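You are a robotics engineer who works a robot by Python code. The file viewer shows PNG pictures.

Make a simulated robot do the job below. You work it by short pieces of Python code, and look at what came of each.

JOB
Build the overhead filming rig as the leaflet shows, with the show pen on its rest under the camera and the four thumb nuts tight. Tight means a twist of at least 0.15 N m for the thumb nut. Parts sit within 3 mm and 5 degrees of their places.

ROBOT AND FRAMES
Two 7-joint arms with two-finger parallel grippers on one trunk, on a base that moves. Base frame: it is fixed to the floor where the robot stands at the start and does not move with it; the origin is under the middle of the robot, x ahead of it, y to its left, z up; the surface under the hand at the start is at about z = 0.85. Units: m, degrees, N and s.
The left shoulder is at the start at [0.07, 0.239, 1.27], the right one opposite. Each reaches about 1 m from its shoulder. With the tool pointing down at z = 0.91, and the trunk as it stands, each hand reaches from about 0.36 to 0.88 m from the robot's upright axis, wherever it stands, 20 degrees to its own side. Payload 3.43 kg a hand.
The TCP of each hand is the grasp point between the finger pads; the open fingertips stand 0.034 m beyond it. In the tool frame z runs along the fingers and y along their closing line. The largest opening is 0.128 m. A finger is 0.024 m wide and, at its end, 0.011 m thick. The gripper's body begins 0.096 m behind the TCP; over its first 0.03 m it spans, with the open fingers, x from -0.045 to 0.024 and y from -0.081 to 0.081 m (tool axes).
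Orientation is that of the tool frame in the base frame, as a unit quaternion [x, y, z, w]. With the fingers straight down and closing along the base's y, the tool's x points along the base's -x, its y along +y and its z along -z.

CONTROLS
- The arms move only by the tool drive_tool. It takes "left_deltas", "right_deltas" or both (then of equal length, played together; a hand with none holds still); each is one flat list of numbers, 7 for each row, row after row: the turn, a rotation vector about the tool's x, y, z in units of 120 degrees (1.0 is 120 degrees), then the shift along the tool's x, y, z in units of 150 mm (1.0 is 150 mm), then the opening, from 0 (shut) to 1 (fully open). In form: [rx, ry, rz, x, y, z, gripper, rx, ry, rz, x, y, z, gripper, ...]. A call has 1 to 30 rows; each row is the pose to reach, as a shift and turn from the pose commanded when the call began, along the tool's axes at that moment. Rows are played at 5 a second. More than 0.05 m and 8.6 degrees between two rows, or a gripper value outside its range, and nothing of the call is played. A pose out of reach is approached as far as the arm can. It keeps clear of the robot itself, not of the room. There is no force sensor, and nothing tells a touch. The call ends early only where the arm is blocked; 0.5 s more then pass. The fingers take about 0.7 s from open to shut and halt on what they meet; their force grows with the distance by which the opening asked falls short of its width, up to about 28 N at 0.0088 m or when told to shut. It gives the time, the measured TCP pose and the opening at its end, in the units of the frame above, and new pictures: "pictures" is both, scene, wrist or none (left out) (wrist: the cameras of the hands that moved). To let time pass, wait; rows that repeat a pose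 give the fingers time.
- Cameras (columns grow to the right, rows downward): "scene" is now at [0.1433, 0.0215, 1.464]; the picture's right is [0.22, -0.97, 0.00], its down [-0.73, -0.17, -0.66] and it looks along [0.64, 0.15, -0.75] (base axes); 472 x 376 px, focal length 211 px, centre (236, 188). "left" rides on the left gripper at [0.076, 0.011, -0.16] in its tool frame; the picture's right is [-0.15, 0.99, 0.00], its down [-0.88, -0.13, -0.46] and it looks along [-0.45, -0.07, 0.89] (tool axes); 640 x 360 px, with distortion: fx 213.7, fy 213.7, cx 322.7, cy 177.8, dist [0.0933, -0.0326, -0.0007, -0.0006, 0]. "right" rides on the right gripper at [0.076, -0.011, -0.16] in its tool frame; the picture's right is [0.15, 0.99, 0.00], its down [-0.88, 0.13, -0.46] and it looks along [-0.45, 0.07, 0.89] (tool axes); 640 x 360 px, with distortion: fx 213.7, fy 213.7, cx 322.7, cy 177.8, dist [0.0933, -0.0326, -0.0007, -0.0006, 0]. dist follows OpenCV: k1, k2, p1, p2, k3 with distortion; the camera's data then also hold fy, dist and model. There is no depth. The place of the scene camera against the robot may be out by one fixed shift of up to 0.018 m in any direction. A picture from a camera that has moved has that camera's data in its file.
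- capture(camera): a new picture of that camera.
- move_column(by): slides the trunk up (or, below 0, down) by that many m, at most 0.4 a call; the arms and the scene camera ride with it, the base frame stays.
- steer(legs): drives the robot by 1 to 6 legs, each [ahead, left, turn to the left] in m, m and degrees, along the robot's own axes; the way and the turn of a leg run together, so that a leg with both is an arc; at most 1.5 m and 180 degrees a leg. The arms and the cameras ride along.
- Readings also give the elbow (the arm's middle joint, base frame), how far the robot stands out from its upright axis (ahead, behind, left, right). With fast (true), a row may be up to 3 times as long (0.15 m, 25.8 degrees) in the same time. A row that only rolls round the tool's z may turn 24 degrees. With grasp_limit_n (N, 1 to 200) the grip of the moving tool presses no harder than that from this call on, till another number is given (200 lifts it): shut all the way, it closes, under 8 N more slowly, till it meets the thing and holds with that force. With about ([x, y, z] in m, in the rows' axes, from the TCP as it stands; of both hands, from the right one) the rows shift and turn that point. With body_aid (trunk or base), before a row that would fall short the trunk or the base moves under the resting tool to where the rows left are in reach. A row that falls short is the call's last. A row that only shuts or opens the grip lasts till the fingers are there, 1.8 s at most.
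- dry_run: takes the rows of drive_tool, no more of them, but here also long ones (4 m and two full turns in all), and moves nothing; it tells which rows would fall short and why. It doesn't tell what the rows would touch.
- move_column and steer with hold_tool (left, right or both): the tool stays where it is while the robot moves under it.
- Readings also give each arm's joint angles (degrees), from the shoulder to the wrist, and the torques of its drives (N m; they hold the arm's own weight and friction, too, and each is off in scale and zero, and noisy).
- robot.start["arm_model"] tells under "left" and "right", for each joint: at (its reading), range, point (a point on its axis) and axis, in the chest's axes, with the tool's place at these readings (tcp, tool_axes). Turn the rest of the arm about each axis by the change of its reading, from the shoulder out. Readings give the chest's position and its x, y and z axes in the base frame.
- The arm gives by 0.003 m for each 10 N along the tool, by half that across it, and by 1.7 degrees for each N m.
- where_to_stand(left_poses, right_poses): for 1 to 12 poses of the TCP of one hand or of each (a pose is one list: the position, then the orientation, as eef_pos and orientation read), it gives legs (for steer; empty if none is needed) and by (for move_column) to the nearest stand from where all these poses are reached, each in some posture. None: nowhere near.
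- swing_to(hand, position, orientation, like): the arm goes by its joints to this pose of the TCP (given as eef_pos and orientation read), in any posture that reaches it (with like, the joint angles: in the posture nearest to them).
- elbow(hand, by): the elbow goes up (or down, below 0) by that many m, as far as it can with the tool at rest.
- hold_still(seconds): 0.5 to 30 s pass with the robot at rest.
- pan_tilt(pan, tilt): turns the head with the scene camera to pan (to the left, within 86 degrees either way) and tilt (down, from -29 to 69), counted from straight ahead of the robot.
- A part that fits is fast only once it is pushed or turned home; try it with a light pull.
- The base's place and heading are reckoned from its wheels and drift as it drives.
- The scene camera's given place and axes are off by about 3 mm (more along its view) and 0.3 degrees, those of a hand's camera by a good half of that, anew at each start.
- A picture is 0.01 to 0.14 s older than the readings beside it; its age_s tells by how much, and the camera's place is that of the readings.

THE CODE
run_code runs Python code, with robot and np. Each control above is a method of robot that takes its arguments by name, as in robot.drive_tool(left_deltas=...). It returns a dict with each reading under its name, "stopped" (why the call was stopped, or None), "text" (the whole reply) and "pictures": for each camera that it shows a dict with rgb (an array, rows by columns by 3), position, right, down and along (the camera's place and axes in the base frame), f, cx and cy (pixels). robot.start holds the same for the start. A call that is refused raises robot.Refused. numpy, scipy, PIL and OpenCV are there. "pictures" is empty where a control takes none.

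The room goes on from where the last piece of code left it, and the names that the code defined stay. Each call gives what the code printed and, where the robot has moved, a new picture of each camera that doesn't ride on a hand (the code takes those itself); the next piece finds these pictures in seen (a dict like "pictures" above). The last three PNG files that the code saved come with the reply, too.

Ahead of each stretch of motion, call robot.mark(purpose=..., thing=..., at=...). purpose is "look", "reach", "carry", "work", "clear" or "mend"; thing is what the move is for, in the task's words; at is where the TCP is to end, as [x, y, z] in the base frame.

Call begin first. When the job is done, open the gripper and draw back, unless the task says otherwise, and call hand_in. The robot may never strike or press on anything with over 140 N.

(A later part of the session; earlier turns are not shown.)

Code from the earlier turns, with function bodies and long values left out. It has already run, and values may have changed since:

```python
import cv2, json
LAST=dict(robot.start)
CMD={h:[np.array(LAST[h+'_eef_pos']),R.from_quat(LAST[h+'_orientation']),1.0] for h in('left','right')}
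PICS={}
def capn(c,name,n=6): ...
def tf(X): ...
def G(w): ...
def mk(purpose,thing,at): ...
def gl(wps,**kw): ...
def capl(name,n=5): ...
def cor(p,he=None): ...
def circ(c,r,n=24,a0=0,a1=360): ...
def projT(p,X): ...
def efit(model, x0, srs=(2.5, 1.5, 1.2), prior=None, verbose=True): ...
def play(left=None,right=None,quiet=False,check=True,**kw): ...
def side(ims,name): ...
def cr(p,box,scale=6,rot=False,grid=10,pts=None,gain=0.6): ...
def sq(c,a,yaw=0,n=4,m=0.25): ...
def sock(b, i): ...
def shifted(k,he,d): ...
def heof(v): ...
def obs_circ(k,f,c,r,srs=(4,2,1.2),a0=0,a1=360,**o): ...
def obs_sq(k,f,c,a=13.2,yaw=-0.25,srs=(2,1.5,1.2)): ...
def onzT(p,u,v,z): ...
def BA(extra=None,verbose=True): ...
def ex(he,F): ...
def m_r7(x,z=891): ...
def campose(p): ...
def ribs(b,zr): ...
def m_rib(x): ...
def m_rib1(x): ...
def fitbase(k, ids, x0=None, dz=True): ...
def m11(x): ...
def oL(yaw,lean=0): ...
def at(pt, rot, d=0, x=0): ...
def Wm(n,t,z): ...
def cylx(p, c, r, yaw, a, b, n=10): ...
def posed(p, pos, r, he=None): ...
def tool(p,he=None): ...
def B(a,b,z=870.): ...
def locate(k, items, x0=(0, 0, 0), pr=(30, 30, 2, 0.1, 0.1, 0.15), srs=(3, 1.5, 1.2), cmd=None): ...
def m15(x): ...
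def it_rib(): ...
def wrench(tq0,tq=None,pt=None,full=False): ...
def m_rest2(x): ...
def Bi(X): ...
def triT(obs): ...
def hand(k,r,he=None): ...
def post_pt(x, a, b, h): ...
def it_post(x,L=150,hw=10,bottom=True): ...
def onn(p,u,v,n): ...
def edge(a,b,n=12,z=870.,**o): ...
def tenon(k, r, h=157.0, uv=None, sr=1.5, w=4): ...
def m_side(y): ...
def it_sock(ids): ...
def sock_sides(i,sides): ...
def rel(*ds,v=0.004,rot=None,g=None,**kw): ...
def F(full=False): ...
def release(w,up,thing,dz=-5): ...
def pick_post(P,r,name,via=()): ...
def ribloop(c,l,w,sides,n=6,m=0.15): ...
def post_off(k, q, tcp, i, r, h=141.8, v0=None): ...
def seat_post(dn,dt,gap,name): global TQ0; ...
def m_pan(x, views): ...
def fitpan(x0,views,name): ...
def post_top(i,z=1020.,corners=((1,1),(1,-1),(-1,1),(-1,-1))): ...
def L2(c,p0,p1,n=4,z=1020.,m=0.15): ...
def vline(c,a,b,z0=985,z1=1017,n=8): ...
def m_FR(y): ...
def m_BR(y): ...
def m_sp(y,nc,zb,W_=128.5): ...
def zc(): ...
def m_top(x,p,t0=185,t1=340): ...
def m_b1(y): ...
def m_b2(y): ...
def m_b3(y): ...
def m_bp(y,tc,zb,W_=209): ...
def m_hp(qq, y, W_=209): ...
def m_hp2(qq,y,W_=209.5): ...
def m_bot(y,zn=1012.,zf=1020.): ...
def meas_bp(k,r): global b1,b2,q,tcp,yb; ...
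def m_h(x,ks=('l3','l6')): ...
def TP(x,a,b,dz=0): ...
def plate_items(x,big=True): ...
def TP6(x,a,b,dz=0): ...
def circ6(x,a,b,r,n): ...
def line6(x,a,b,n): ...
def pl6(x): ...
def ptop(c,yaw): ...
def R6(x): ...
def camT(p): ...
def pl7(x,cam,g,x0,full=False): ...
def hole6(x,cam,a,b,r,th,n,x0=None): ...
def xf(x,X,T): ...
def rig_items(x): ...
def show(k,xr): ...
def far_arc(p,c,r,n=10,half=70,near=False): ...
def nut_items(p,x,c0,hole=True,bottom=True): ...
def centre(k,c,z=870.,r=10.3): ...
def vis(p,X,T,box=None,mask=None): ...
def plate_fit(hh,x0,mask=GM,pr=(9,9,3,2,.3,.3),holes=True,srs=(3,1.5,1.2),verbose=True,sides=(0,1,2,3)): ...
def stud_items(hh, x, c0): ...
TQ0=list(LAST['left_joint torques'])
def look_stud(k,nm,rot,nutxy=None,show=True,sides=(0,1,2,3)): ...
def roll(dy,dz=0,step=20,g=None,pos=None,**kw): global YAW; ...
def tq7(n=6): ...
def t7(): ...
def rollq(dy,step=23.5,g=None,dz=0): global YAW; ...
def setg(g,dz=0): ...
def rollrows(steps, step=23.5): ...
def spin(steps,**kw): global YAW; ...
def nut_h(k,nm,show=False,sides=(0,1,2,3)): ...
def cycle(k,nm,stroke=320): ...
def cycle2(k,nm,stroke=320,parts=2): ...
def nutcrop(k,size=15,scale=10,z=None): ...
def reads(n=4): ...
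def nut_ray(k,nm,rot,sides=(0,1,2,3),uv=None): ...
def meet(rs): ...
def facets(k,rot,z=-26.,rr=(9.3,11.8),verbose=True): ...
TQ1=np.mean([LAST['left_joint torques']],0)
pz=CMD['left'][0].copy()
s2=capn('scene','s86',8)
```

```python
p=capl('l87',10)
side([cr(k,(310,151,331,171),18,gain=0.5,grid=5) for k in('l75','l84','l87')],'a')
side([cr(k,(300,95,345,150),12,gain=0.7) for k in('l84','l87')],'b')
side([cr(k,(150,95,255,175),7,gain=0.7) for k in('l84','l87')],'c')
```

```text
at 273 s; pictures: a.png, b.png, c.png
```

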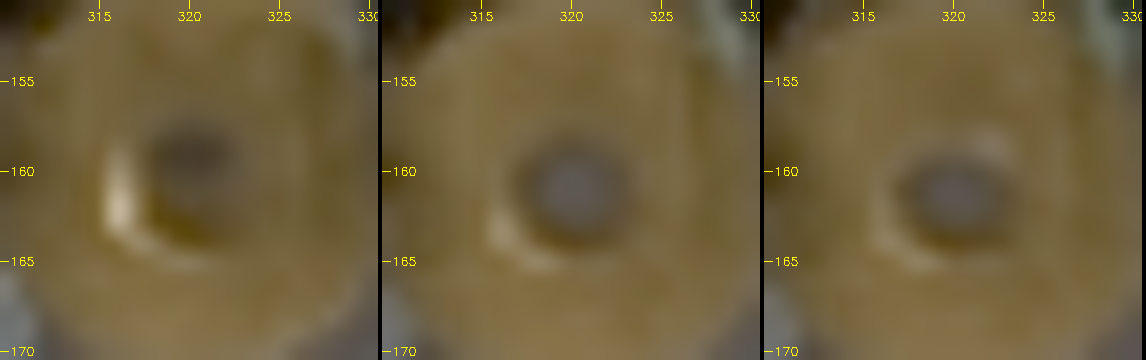

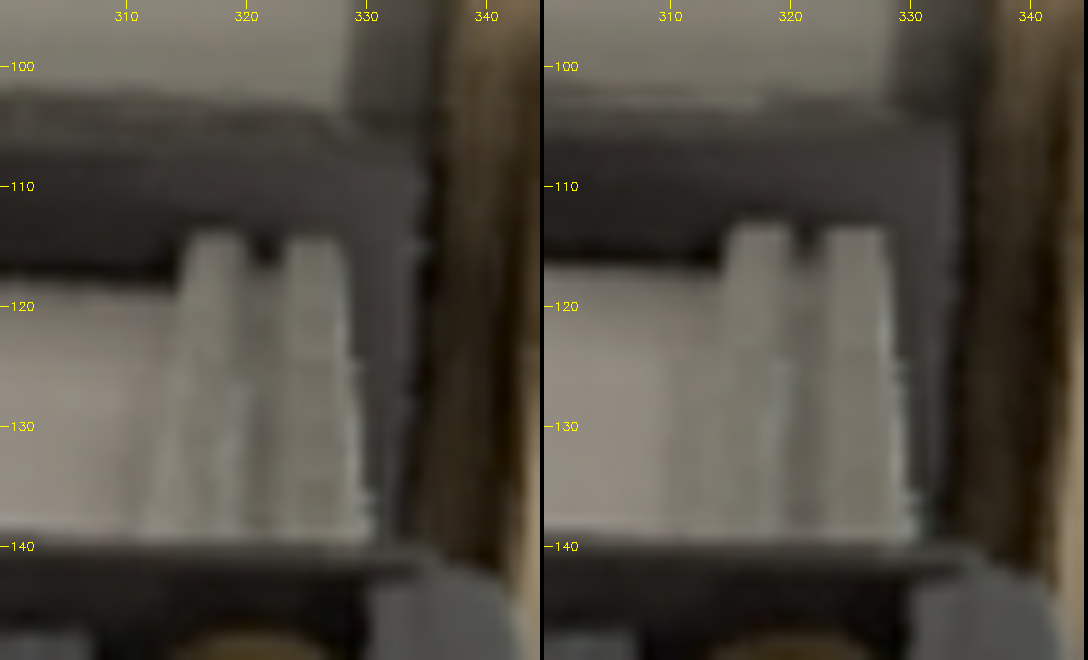

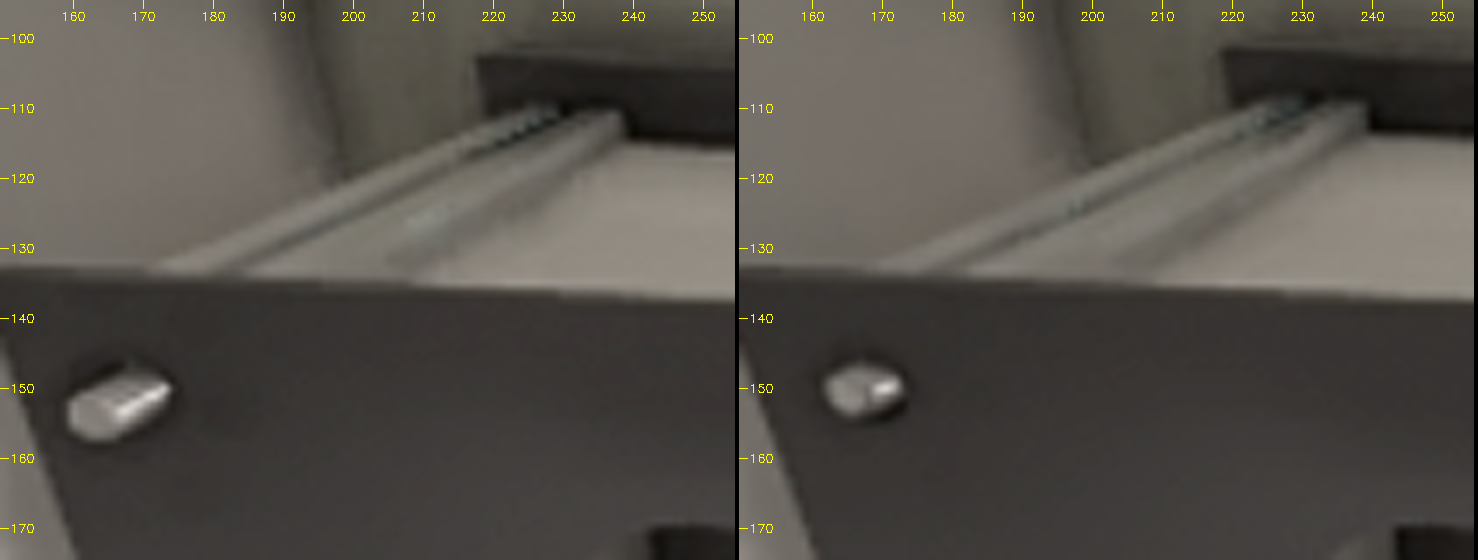

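```python
mk('mend','front-right post and top plate',pz+Wm(0,0,-2))
gl([(pz+Wm(0,0,-11),None,0)],v=0.004)
print(wrench(TQ0).round(1))
p=capl('l88'); nut_ray('l88','FR',CMD['left'][1]); print(tf(campose(p)[0])*1000)
gl([(pz+Wm(0,0,-17),None,0)],v=0.003)
print(wrench(TQ0).round(1))
p=capl('l89'); nut_ray('l89','FR',CMD['left'][1]); print(tf(campose(p)[0])*1000)
side([cr(k,(295,130,345,180),10,gain=0.5) for k in('l84','l88','l89')],'a')
side([cr(k,(150,135,190,170),10,gain=0.7) for k in('l84','l88','l89')],'b')
```

```text
T pos [ 801.2   57.4 1062.3] cmd [ 801.6   59.2 1052. ] rot err [-0.11 -0.35 -0.12] w 0.0209 J [88.2, 60.3, -95.5, 102.8, -92.8, 83.0, -8.0] tq [13.51, -0.79, 7.4, -0.98, 0.01, -0.32, -0.02] elbow [0.663  0.3635 1.3412] chest z 1.351 t 274.3
[ -0.6  -2.8 -15.3]
l88 plate z -36.37 px [319.9  161.46] [320.22 161.3 ] r 10.7 3.16
[ 802.244    57.7375 1061.8023]
T pos [ 801.2   57.3 1062.3] cmd [ 801.6   59.2 1046. ] rot err [ 0.05 -0.32 -0.12] w 0.0208 J [88.0, 60.1, -95.4, 102.3, -92.8, 83.0, -8.3] tq [6.98, -2.77, 3.45, -0.73, 0.16, -1.3, 0.02] elbow [0.6652 0.3665 1.3386] chest z 1.3507 t 275.3
[  0.3  -6.9 -29.3]
l89 plate z -36.01 px [319.51 161.6 ] [320.31 162.11] r 10.78 3.11
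[ 802.3858   57.59   1061.8544]
at 275 s; pictures: scene, a.png, b.png
```

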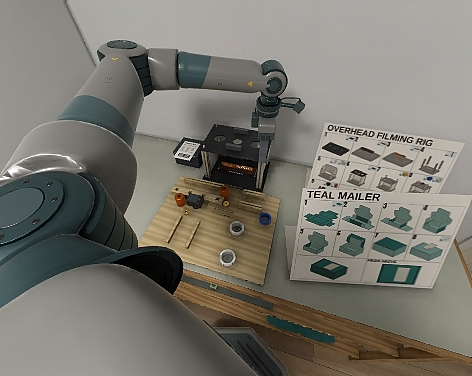

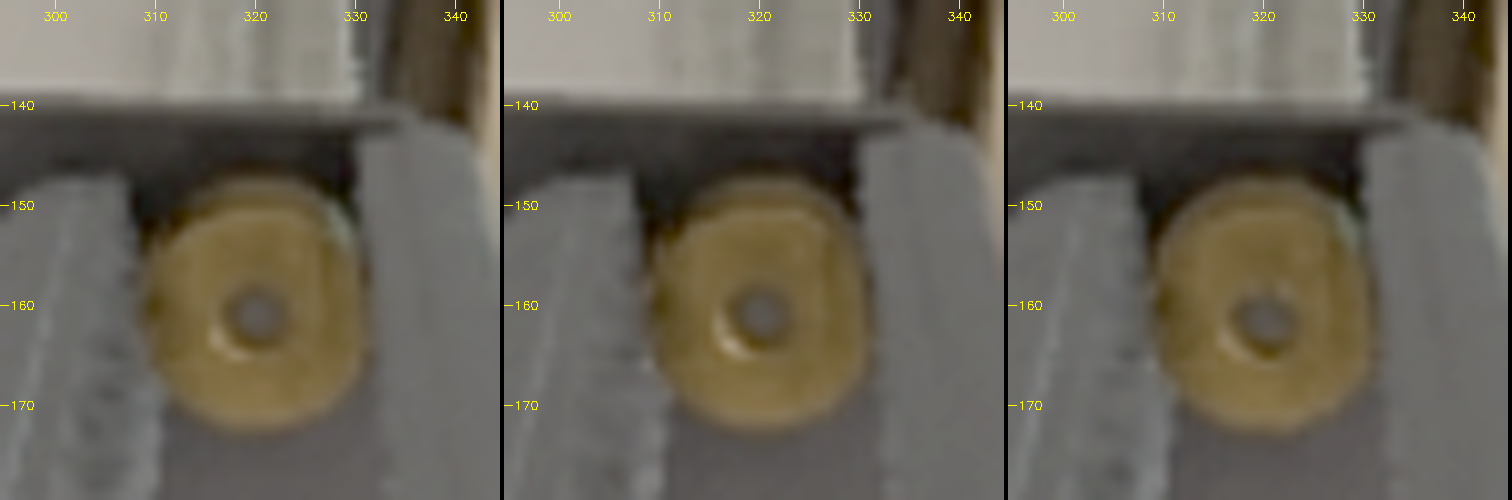

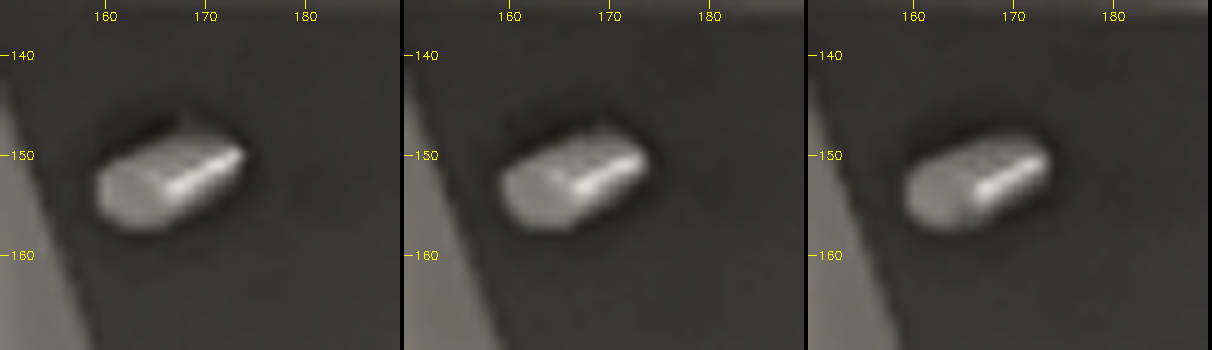

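```python
gl([(pz+Wm(0,0,3.5),None,0)],v=0.006)
print(wrench(TQ0).round(1))
p=capl('l90'); print(tf(campose(p)[0])*1000)
side([cr(k,(295,130,345,180),10,gain=0.5) for k in('l89','l90')],'a')
side([cr(k,(150,135,190,170),10,gain=0.7) for k in('l89','l90','l87')],'b')
```

```text
T pos [ 801.    59.7 1067.5] cmd [ 801.6   59.2 1066.5] rot err [-0.32 -0.05 -0.28] w 0.0209 J [88.5, 60.8, -94.9, 103.3, -92.3, 83.7, -8.3] tq [23.29, 0.41, 13.61, -0.96, -0.13, 0.39, 0.13] elbow [0.6629 0.3677 1.3402] chest z 1.3503 t 277.1
[-1.3  0.   4.4]
[ 802.0595   59.6366 1067.3452]
at 277 s; pictures: scene, a.png, b.png
```

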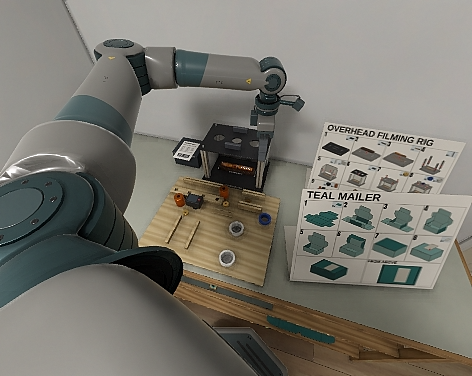

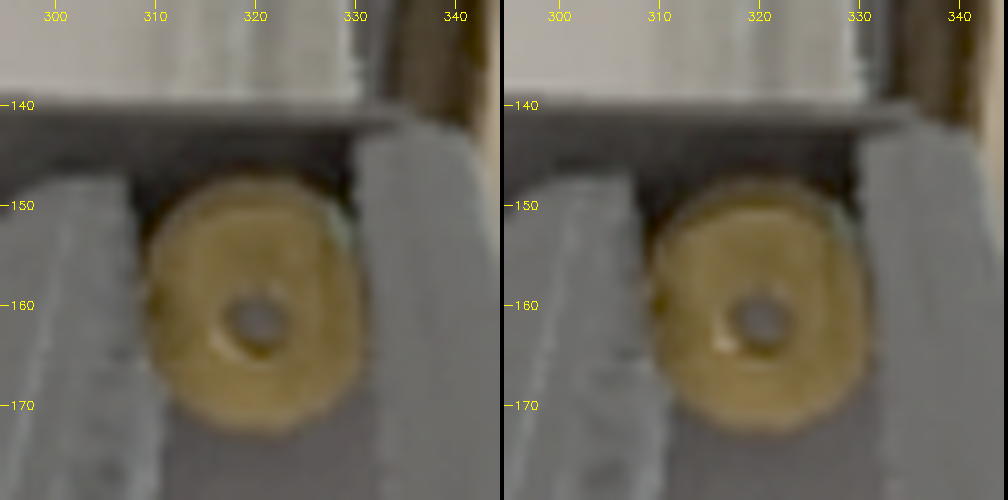

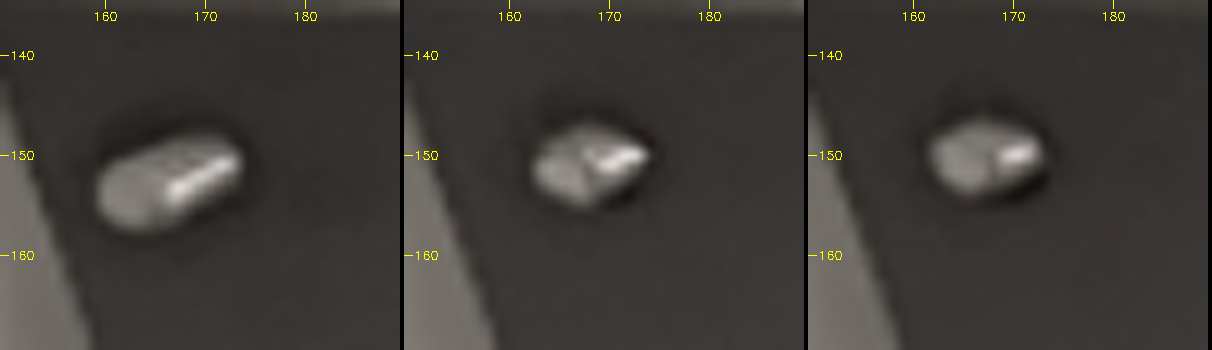

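```python
s3=capn('scene','s90',12)
def front(k,t0,t1,n=790.6,z0=0.85,z1=0.92,res=0.25):
    q=PICS[k]; ts=np.arange(t1,t0,-res); zs=np.arange(z1*1000,z0*1000,-res); Tt,Zz=np.meshgrid(ts,zs)
    uv=projT(q,np.stack([np.full_like(Tt,n),Tt,Zz],-1)).astype(np.float32)
    im=cv2.remap(q['rgb'],uv[...,0],uv[...,1],cv2.INTER_CUBIC); im=(255*(im/255.)**0.6).astype(np.uint8)
    for z in range(int(z0*100)*10,int(z1*1000),10):
        Y=int((z1*1000-z)/res); cv2.line(im,(0,Y),(12,Y),(255,0,0),1); cv2.putText(im,str(z),(14,Y+4),0,0.35,(255,255,0),1)
    return im
print([k for k in PICS if k.startswith('s')])
side([np.vstack([front(k,20,100),front(k,240,320)]) for k in('s63','s67','s86','s90')],'a')
```

```text
['s1', 's2', 's3', 's4', 's5', 's6', 's7', 's63', 's67', 's86', 's90']
at 277 s; pictures: a.png
```

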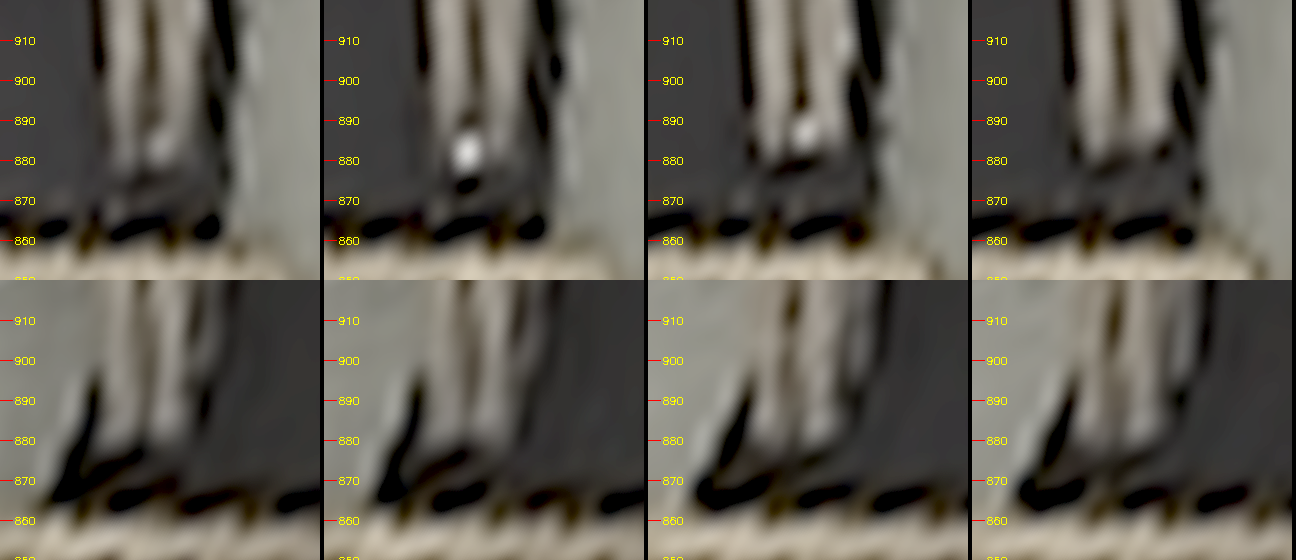

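```python
import linecache
ks=sorted([k for k in linecache.cache if k.startswith('code')],key=lambda k:int(k[4:]))
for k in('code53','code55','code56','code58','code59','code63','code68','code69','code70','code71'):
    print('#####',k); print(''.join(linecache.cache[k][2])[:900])
for k in('l27','l28','l29','l30','pBb','pBc','l34','pCa','pCb','pCc','pDa','pDb','pDc'):
    if k in PICS: print(k,(tf(campose(cor(k))[0])*1000).round(1))
side([cr(k,(295,75,345,135),8) for k in('l25','l26','l27','l28') if k in PICS],'a')
side([cr(k,(295,95,345,155),8) for k in('l34','pCa','pCb','pCc')],'b')
```

```text
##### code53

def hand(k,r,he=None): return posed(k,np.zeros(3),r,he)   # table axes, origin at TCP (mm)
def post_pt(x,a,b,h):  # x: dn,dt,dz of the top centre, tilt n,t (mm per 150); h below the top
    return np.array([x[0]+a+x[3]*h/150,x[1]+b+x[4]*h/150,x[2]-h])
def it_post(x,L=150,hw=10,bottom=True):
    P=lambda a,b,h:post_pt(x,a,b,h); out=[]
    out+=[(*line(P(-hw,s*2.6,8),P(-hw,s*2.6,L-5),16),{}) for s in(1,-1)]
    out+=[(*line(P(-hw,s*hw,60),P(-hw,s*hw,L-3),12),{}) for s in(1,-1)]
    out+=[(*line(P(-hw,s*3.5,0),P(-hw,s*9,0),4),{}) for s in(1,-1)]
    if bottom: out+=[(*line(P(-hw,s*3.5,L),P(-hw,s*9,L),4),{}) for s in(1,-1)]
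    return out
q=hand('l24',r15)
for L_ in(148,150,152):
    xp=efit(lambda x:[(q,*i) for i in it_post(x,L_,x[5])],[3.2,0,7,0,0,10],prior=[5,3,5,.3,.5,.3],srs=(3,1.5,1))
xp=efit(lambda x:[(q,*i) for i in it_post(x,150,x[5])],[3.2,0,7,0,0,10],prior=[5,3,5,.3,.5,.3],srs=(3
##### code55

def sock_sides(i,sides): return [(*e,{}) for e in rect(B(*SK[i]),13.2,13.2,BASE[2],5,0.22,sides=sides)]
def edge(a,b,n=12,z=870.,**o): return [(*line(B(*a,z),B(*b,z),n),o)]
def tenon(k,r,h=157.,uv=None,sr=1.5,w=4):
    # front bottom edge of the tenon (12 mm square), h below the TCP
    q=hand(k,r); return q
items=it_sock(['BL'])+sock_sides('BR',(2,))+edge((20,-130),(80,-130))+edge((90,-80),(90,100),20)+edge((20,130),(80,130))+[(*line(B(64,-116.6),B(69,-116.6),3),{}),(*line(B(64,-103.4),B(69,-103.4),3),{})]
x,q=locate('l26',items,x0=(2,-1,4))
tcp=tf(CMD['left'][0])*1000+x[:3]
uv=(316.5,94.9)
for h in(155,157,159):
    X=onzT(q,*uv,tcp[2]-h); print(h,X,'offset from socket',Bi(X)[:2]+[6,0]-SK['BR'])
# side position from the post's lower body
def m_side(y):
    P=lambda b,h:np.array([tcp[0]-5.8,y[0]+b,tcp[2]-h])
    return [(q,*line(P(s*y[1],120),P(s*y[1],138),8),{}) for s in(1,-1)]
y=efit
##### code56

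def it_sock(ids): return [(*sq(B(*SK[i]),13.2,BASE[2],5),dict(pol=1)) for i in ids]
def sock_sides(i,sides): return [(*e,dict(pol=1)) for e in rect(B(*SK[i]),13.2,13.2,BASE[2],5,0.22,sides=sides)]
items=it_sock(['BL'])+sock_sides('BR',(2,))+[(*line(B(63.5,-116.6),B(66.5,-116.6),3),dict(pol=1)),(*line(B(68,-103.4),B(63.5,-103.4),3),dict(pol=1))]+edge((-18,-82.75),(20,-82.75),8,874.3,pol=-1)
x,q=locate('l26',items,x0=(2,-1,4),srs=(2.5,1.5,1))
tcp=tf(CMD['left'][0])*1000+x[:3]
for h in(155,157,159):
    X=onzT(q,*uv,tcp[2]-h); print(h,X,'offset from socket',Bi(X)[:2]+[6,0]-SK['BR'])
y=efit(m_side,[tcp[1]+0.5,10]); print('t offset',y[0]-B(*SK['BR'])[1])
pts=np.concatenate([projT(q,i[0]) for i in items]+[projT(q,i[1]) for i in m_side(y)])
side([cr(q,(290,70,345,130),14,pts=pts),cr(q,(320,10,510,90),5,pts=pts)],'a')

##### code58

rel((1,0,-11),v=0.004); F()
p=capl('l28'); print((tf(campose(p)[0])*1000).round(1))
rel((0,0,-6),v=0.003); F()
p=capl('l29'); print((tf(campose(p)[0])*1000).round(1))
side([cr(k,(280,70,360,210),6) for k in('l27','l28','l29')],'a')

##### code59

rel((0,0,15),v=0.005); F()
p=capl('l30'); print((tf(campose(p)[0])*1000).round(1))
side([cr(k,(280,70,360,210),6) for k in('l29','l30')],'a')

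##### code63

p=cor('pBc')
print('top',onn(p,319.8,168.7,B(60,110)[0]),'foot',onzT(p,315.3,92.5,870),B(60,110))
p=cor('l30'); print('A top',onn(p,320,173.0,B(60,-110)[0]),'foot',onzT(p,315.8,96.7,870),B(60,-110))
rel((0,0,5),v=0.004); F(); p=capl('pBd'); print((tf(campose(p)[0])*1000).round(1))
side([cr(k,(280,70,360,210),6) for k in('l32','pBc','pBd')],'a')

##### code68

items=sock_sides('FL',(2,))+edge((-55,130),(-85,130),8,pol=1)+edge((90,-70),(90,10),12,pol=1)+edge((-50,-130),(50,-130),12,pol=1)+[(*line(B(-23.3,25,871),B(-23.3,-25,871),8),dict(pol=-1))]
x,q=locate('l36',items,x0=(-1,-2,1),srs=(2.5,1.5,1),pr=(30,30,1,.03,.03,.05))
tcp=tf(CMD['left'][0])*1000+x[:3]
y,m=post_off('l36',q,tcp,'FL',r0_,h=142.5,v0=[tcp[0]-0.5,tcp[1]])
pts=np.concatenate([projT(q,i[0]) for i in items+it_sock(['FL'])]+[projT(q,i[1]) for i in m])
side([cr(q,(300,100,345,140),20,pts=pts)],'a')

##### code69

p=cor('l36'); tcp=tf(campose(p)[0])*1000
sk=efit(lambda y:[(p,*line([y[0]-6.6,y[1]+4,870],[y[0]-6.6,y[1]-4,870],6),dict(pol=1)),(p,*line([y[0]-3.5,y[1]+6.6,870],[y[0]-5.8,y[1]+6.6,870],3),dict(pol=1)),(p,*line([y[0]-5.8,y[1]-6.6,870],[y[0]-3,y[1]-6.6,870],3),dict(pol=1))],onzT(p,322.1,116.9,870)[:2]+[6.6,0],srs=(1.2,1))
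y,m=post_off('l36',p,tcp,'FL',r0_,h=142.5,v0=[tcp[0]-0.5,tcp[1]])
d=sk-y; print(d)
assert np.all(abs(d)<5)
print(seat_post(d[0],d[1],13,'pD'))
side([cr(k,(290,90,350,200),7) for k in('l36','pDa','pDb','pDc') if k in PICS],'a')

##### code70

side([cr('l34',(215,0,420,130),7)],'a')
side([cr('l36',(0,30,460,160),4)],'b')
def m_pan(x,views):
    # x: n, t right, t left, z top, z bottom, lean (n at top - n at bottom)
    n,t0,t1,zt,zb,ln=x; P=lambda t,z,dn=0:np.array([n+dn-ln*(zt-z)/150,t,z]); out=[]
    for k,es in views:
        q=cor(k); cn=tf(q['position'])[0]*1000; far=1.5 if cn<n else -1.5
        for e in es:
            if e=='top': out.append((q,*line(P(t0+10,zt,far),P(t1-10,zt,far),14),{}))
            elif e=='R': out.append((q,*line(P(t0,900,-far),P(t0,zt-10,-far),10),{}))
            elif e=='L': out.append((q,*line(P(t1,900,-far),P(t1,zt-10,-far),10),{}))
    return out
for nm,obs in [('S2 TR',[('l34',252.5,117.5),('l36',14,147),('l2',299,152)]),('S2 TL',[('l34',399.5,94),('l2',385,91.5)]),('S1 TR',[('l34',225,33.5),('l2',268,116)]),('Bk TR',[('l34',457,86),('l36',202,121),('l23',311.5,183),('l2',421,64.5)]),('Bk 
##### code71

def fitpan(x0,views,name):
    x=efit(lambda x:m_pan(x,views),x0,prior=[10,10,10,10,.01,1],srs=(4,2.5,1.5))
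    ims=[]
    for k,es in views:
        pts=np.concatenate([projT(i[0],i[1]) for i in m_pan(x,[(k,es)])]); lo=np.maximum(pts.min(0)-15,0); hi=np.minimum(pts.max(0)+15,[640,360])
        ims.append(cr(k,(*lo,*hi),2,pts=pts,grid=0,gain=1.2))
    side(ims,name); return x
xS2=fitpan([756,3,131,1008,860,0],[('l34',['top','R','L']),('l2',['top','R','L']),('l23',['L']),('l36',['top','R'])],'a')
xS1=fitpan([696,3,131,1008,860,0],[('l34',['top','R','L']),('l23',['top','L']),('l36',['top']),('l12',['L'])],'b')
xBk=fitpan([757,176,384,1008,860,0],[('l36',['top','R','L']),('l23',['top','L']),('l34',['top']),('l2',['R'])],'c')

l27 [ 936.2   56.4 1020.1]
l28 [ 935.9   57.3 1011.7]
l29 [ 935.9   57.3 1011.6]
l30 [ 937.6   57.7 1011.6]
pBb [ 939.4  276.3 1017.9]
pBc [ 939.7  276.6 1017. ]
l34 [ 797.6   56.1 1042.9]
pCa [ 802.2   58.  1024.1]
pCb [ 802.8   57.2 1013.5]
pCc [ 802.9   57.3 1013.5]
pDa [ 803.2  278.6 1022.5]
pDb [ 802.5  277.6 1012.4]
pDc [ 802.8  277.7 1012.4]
at 277 s; pictures: a.png, b.png
```

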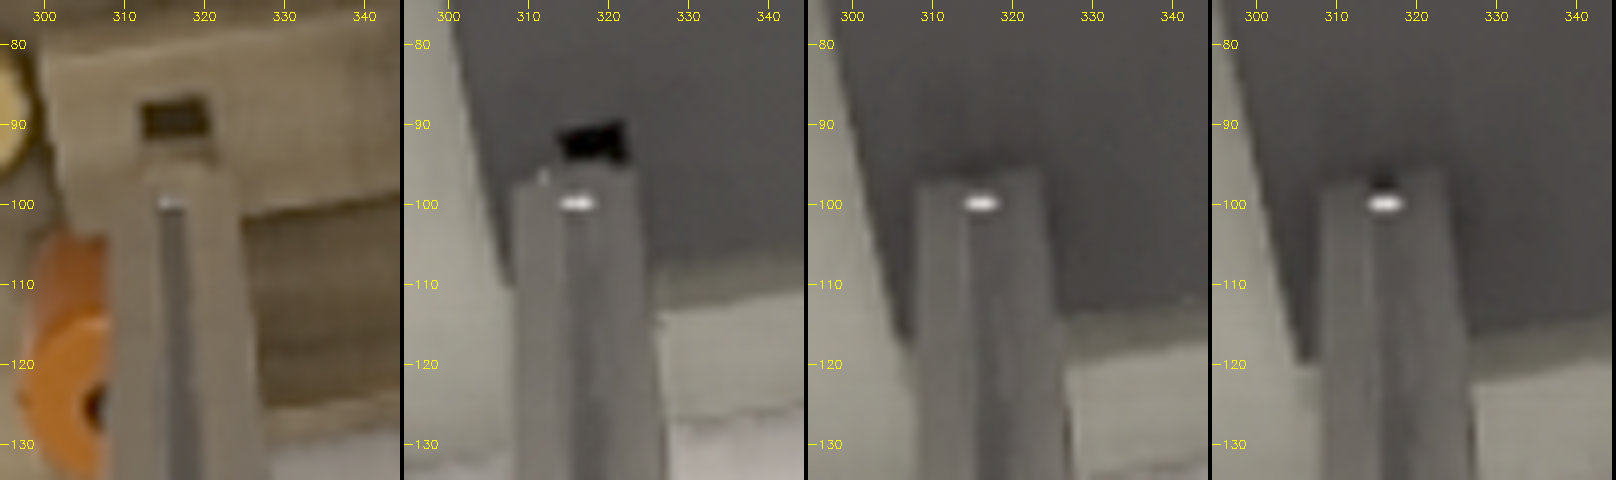

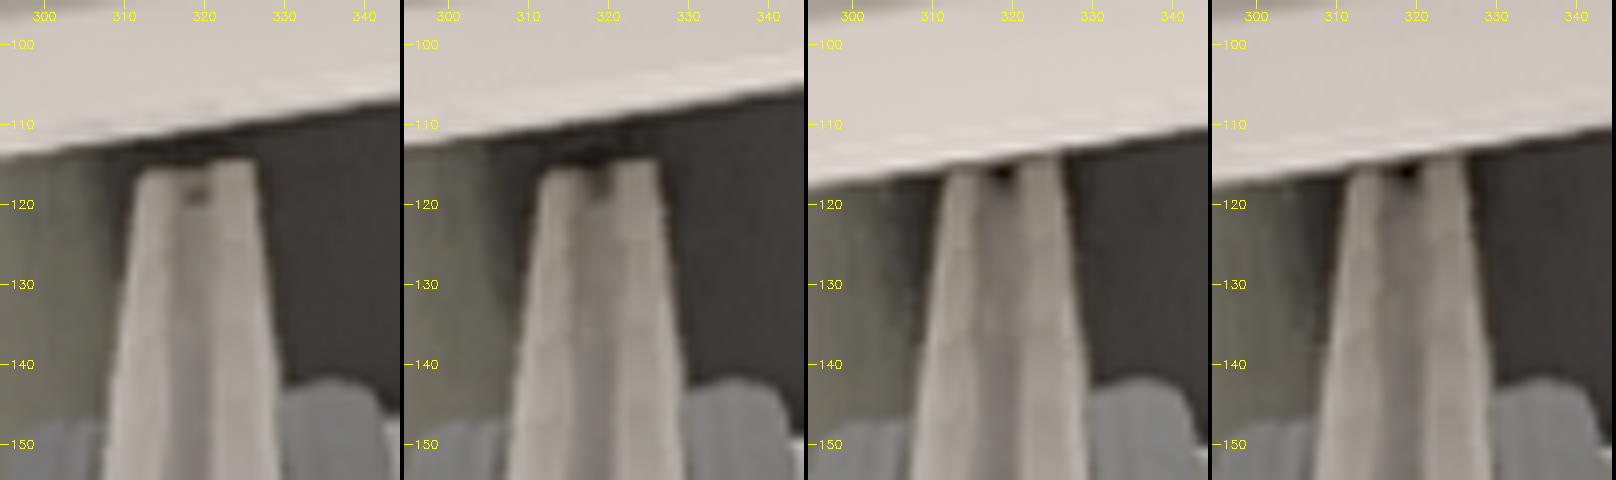

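```python
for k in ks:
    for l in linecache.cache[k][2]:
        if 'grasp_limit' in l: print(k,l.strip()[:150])
gl([(pz+Wm(0,0,10.5),None,0)],v=0.004)
print(wrench(TQ0).round(1)); p=capl('l91'); print(tf(campose(p)[0])*1000)
side([cr(k,(150,135,190,170),10,gain=0.7) for k in('l89','l90','l91')]+[cr('l91',(295,95,345,180),6,gain=0.5)],'a')
```

```text
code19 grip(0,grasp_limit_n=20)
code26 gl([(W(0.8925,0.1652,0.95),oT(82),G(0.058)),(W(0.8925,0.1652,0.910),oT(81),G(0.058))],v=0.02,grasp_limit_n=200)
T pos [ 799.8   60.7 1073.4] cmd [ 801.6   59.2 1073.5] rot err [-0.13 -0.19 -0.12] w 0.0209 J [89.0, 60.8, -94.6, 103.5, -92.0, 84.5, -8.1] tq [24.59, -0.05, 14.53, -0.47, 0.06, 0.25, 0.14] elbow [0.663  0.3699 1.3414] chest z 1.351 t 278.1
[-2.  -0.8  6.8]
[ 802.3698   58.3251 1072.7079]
at 278 s; pictures: scene, a.png
```

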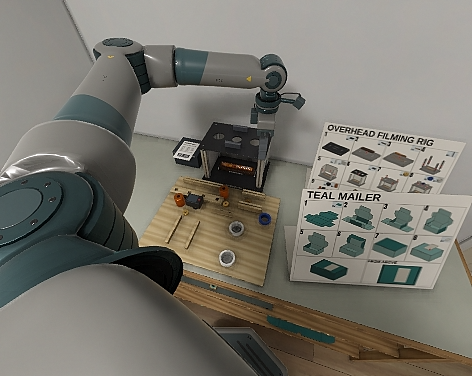

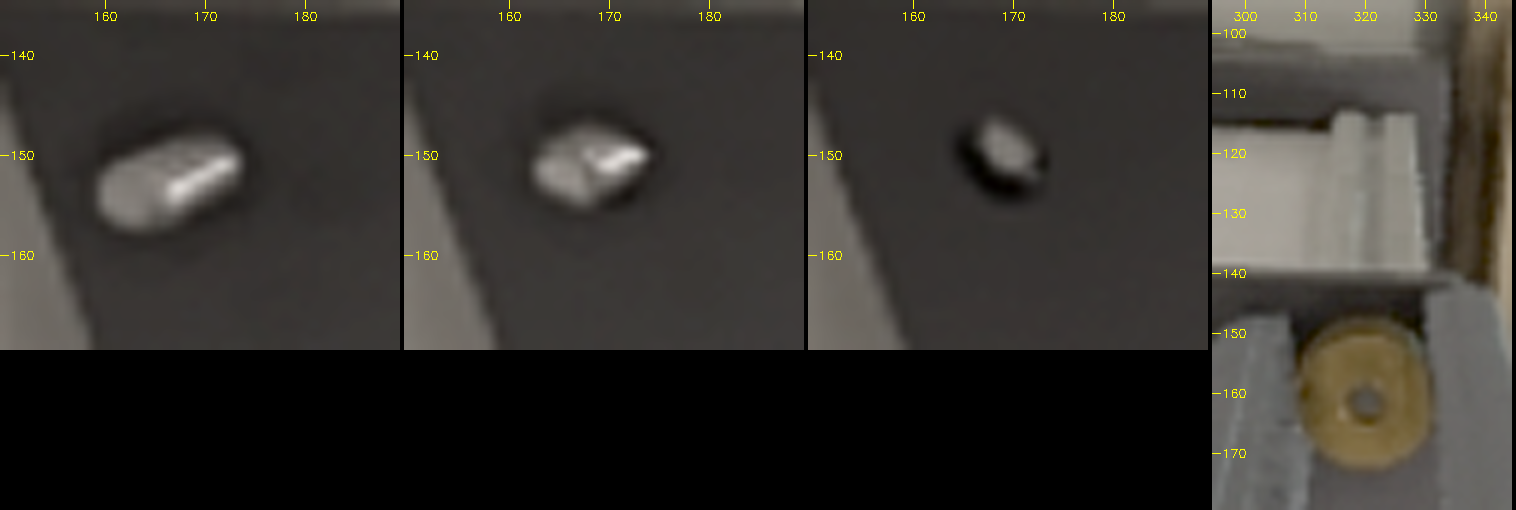

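```python
gl([(pz+Wm(0,0,-15),None,0)],v=0.005)
print(wrench(TQ0).round(1)); p=capl('l92'); print(tf(campose(p)[0])*1000)
gl([(pz+Wm(0,0,2),None,0)],v=0.006)
print(wrench(TQ0).round(1)); p=capl('l93'); print(tf(campose(p)[0])*1000)
side([cr(k,(150,135,190,170),10,gain=0.7) for k in('l89','l92','l93')]+[cr('l93',(295,95,345,180),6,gain=0.5)],'a')
```

```text
T pos [ 801.6   58.  1062.2] cmd [ 801.6   59.2 1048. ] rot err [-0.11 -0.35 -0.12] w 0.0209 J [87.5, 60.3, -94.7, 102.6, -93.0, 83.3, -8.2] tq [9.1, -1.59, 4.6, -0.64, 0.12, -0.8, 0.05] elbow [0.6632 0.3659 1.3384] chest z 1.3508 t 279.9
[ -0.5  -4.8 -24.3]
[ 802.853    57.2661 1060.1868]
T pos [ 801.9   58.3 1062.2] cmd [ 801.6   59.2 1065. ] rot err [-0.07 -0.09 -0.12] w 0.0208 J [87.6, 60.6, -94.4, 103.3, -92.9, 83.7, -7.8] tq [27.72, 2.67, 16.77, -1.31, -0.5, 0.64, 0.05] elbow [0.6648 0.3681 1.3372] chest z 1.3504 t 281.1
[-0.2  2.2 13.6]
[ 802.6104   57.1292 1060.2391]
at 281 s; pictures: scene, a.png
```

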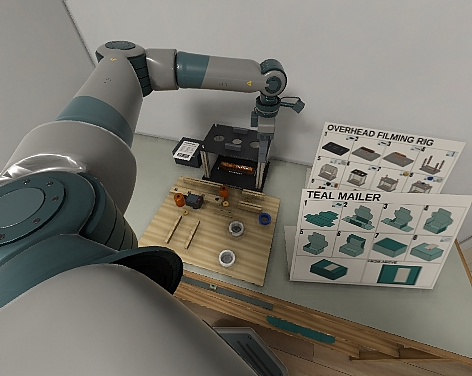

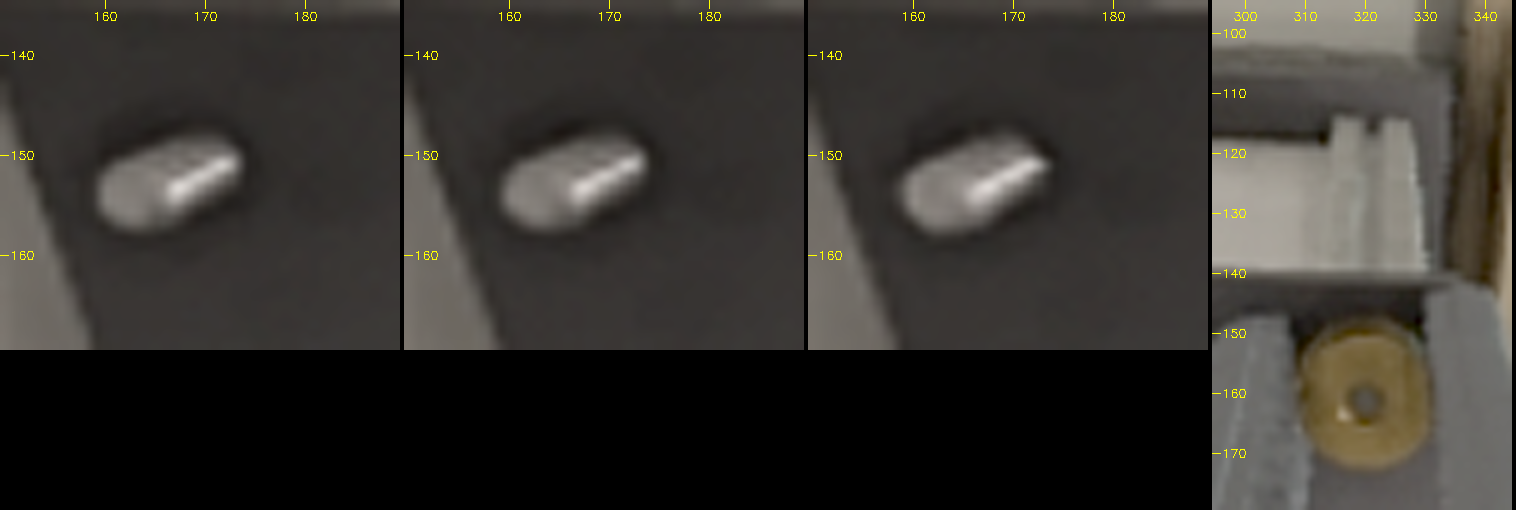

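```python
gl([(pz+Wm(0,0,0.8),None,0)],v=0.006)
f0=wrench(TQ0); p=capl('l94'); print(f0.round(1),tf(campose(p)[0])*1000); nut_ray('l94','FR',CMD['left'][1])
mk('work','thumb nut',CMD['left'][0])
spin([('r',-40)])
f1=wrench(TQ0); p=capl('l95'); print(f1.round(1),tf(campose(p)[0])*1000); nut_ray('l95','FR',CMD['left'][1])
side([cr(k,(295,135,345,185),10,gain=0.5) for k in('l94','l95')],'a')
side([cr('l95',(0,0,640,360),2,grid=50)],'b')
```

```text
T pos [ 801.1   59.7 1067.1] cmd [ 801.6   59.2 1063.8] rot err [-0.16 -0.03 -0.12] w 0.0209 J [87.8, 60.6, -94.2, 103.1, -92.6, 83.9, -8.1] tq [22.4, 0.02, 13.23, -0.71, -0.2, 0.09, 0.08] elbow [0.6615 0.3684 1.3392] chest z 1.3499 t 281.6
[-0.8 -1.1  2.2] [ 801.2241   58.1552 1064.6704]
l94 plate z -37.15 px [319.53 161.7 ] [320.15 161.82] r 10.86 3.34
 yaw 60 z 1065.3 J7 -48 tq7 -0.16 w 0.0208 yawerr 0.20 t 282.7 [ 0.  -0.9  2.3]
[ 0.  -0.9  2.3] [ 800.6131   57.661  1063.8915]
l95 plate z -37.07 px [320.31 162.53] [320.42 162.48] r 10.64 3.55
at 283 s; pictures: scene, a.png, b.png
```

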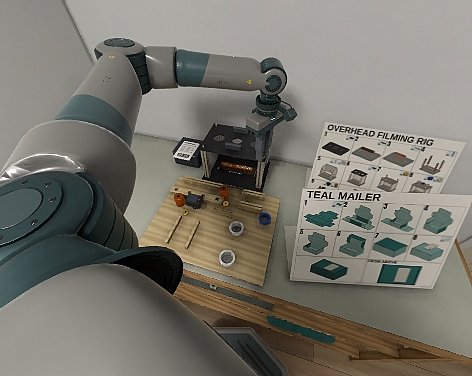

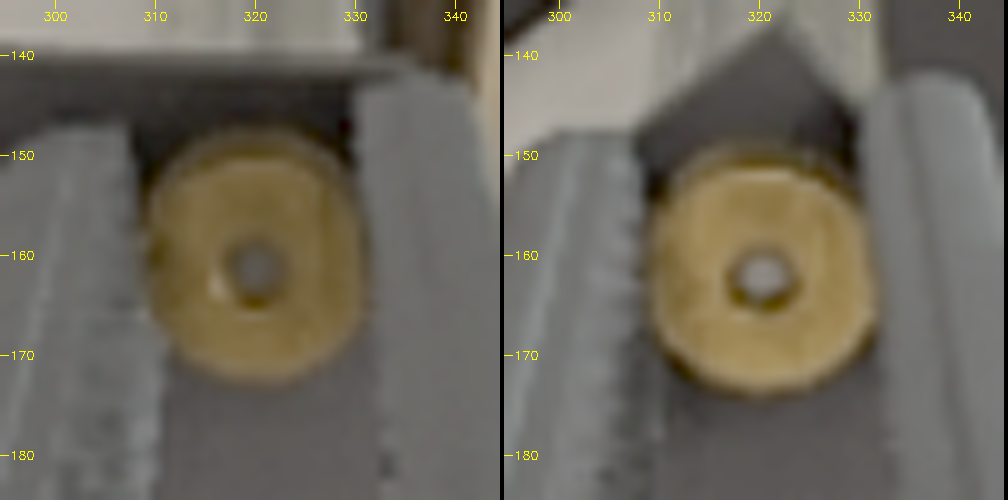

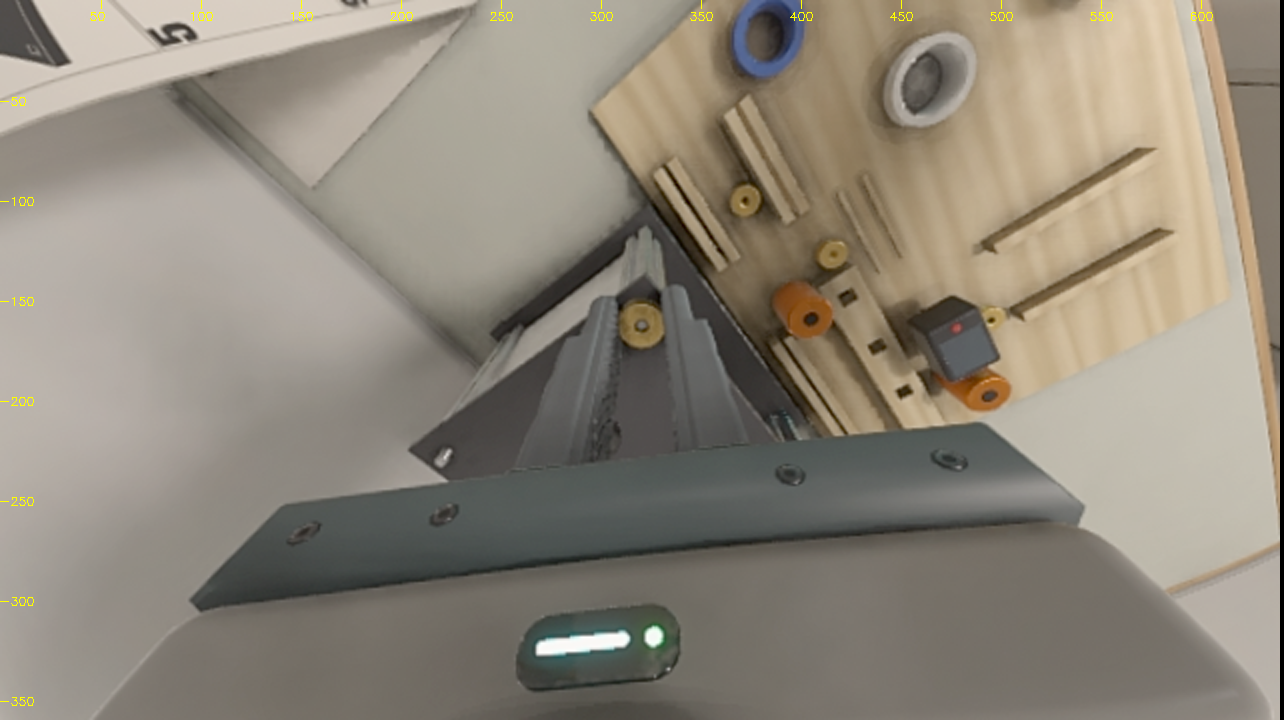

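```python
r=reads(5)
print(tf(campose(capl('l96'))[0])*1000)
```

```text
[-0.1  -0.06 -0.05 -0.04 -0.09] mean [22.87  1.35 13.22 -1.17 -0.43  0.35 -0.07] J7 -47.7 w 0.0208
[ 801.2173   57.1793 1064.0174]
at 285 s; pictures: scene
```

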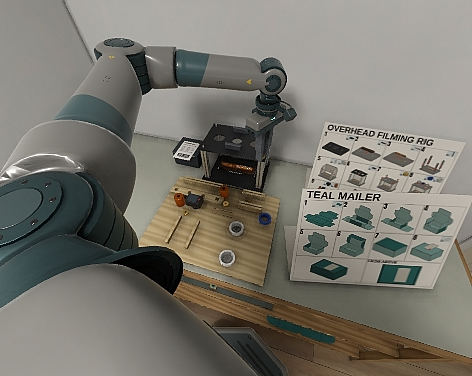

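```python
mk('mend','front-right post',pz+Wm(0,0,-2))
def nutpx(k):
    h=hand(k,CMD['left'][1])
    y=efit(lambda y:[(h,*circ((y[0],y[1],-25),y[2],32),dict(ch=[-1,-0.6,1.0]))],[0,0,10.6],srs=(2.5,1.5,1.2),verbose=False)
    return projT(h,[y[0],y[1],-25]).round(2)
gl([(pz+Wm(0,0,10),None,0)],v=0.004); print(wrench(TQ0).round(1)); p=capl('l97'); print(nutpx('l97'),tf(campose(p)[0])*1000)
for i,dz in enumerate((-7.5,-10.5,-13.5,-16)):
    gl([(pz+Wm(0,0,dz),None,0)],v=0.005); k='l98_%d'%i; p=capl(k)
    print('   ',wrench(TQ0).round(1),nutpx(k),(tf(campose(p)[0])*1000).round(1))
side([cr(k,(300,130,342,180),7,gain=0.5) for k in('l97','l98_0','l98_1','l98_2','l98_3')],'a')
side([cr(k,(200,208,242,245),7,gain=0.5) for k in('l97','l98_0','l98_1','l98_2','l98_3')],'b')
```

```text
T pos [ 800.2   57.5 1072. ] cmd [ 801.6   59.2 1073. ] rot err [-0.22  0.12  0.05] w 0.0208 J [89.5, 60.7, -95.3, 103.4, -91.7, 84.1, -47.8] tq [26.02, 0.42, 15.8, -1.72, -0.49, 0.17, 0.02] elbow [0.6633 0.3697 1.3443] chest z 1.3497 t 286.7
[ 0.6 -0.3  9. ]
[320.39 162.5 ] [ 801.7311   56.6551 1071.7589]
T pos [ 798.6   57.3 1064.1] cmd [ 801.6   59.2 1055.5] rot err [-0.28 -0.19 -0.1 ] w 0.0208 J [88.4, 60.5, -95.4, 102.9, -92.4, 83.0, -48.1] tq [16.21, 0.93, 9.03, -1.74, -0.76, 0.11, 0.01] elbow [0.6628 0.3671 1.3411] chest z 1.3502 t 288.0
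    [  1.6  -0.2 -10.2] [320.45 162.21] [ 799.5   55.6 1063.4]
T pos [ 798.6   57.3 1064. ] cmd [ 801.6   59.2 1052.5] rot err [-0.47 -0.32  0.05] w 0.0208 J [88.3, 60.5, -95.4, 102.9, -92.5, 83.0, -48.0] tq [14.36, 0.62, 7.71, -1.64, -0.83, -0.16, 0.05] elbow [0.6628 0.3671 1.3411] chest z 1.3501 t 288.4
    [  2.1  -1.2 -14.5] [320.4 162.2] [ 799.5   55.6 1063.4]
T pos [ 800.9   57.2 1063. ] cmd [ 801.6   59.2 1049.5] rot err [-0.19 -0.13  0.05] w 0.0209 J [88.1, 60.3, -95.4, 102.6, -92.5, 83.0, -48.1] tq [11.49, 0.19, 5.57, -1.42, -0.67, -0.34, 0.05] elbow [0.6634 0.3677 1.3394] chest z 1.3502 t 288.9
    [  1.7  -2.  -20.4] [320.3  162.78] [ 801.4   56.2 1060.8]
T pos [ 800.9   57.1 1062.9] cmd [ 801.6   59.2 1047. ] rot err [-0.09 -0.06  0.05] w 0.0208 J [88.0, 60.1, -95.4, 102.3, -92.5, 83.1, -48.3] tq [9.0, -0.12, 4.58, -2.09, -0.93, -0.7, -0.08] elbow [0.6589 0.3661 1.3395] chest z 1.3504 t 289.4
    [  3.5  -3.  -25.4] [320.3  162.81] [ 800.4   56.3 1062.7]
at 289 s; pictures: scene, a.png, b.png
```

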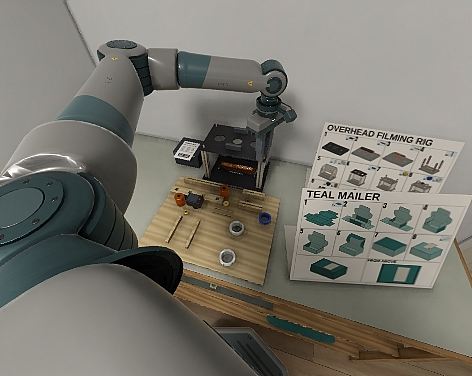

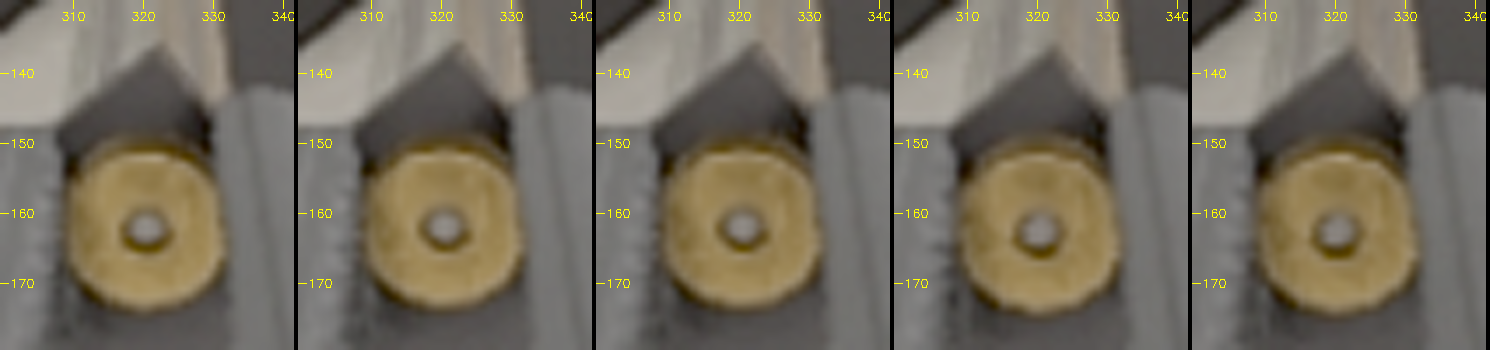

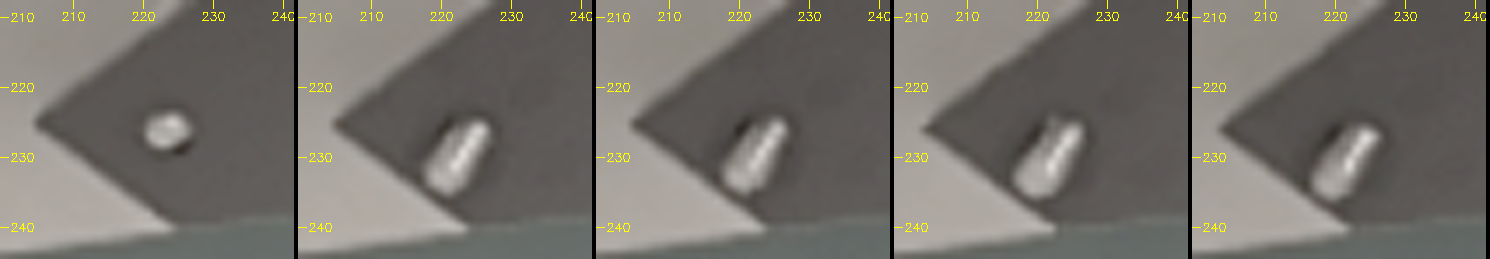

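```python
gl([(pz+Wm(0,0,-0.9),None,0)],v=0.006)
print(wrench(TQ0).round(1)); p=capl('l99'); print(nutpx('l99'),tf(campose(p)[0])*1000)
side([cr(k,(200,208,242,245),9,gain=0.5) for k in('l98_3','l99','l96')],'b')
```

```text
T pos [ 800.9   57.2 1062.9] cmd [ 801.6   59.2 1062.1] rot err [-0.06  0.09  0.05] w 0.0208 J [88.2, 60.5, -95.2, 103.1, -92.5, 83.4, -47.8] tq [23.87, 3.29, 13.5, -1.7, -0.97, 0.62, -0.02] elbow [0.6599 0.3699 1.3404] chest z 1.3498 t 290.5
[1.5 2.8 4.8]
[320.38 162.89] [ 801.1228   56.6164 1061.2072]
at 291 s; pictures: scene, b.png
```

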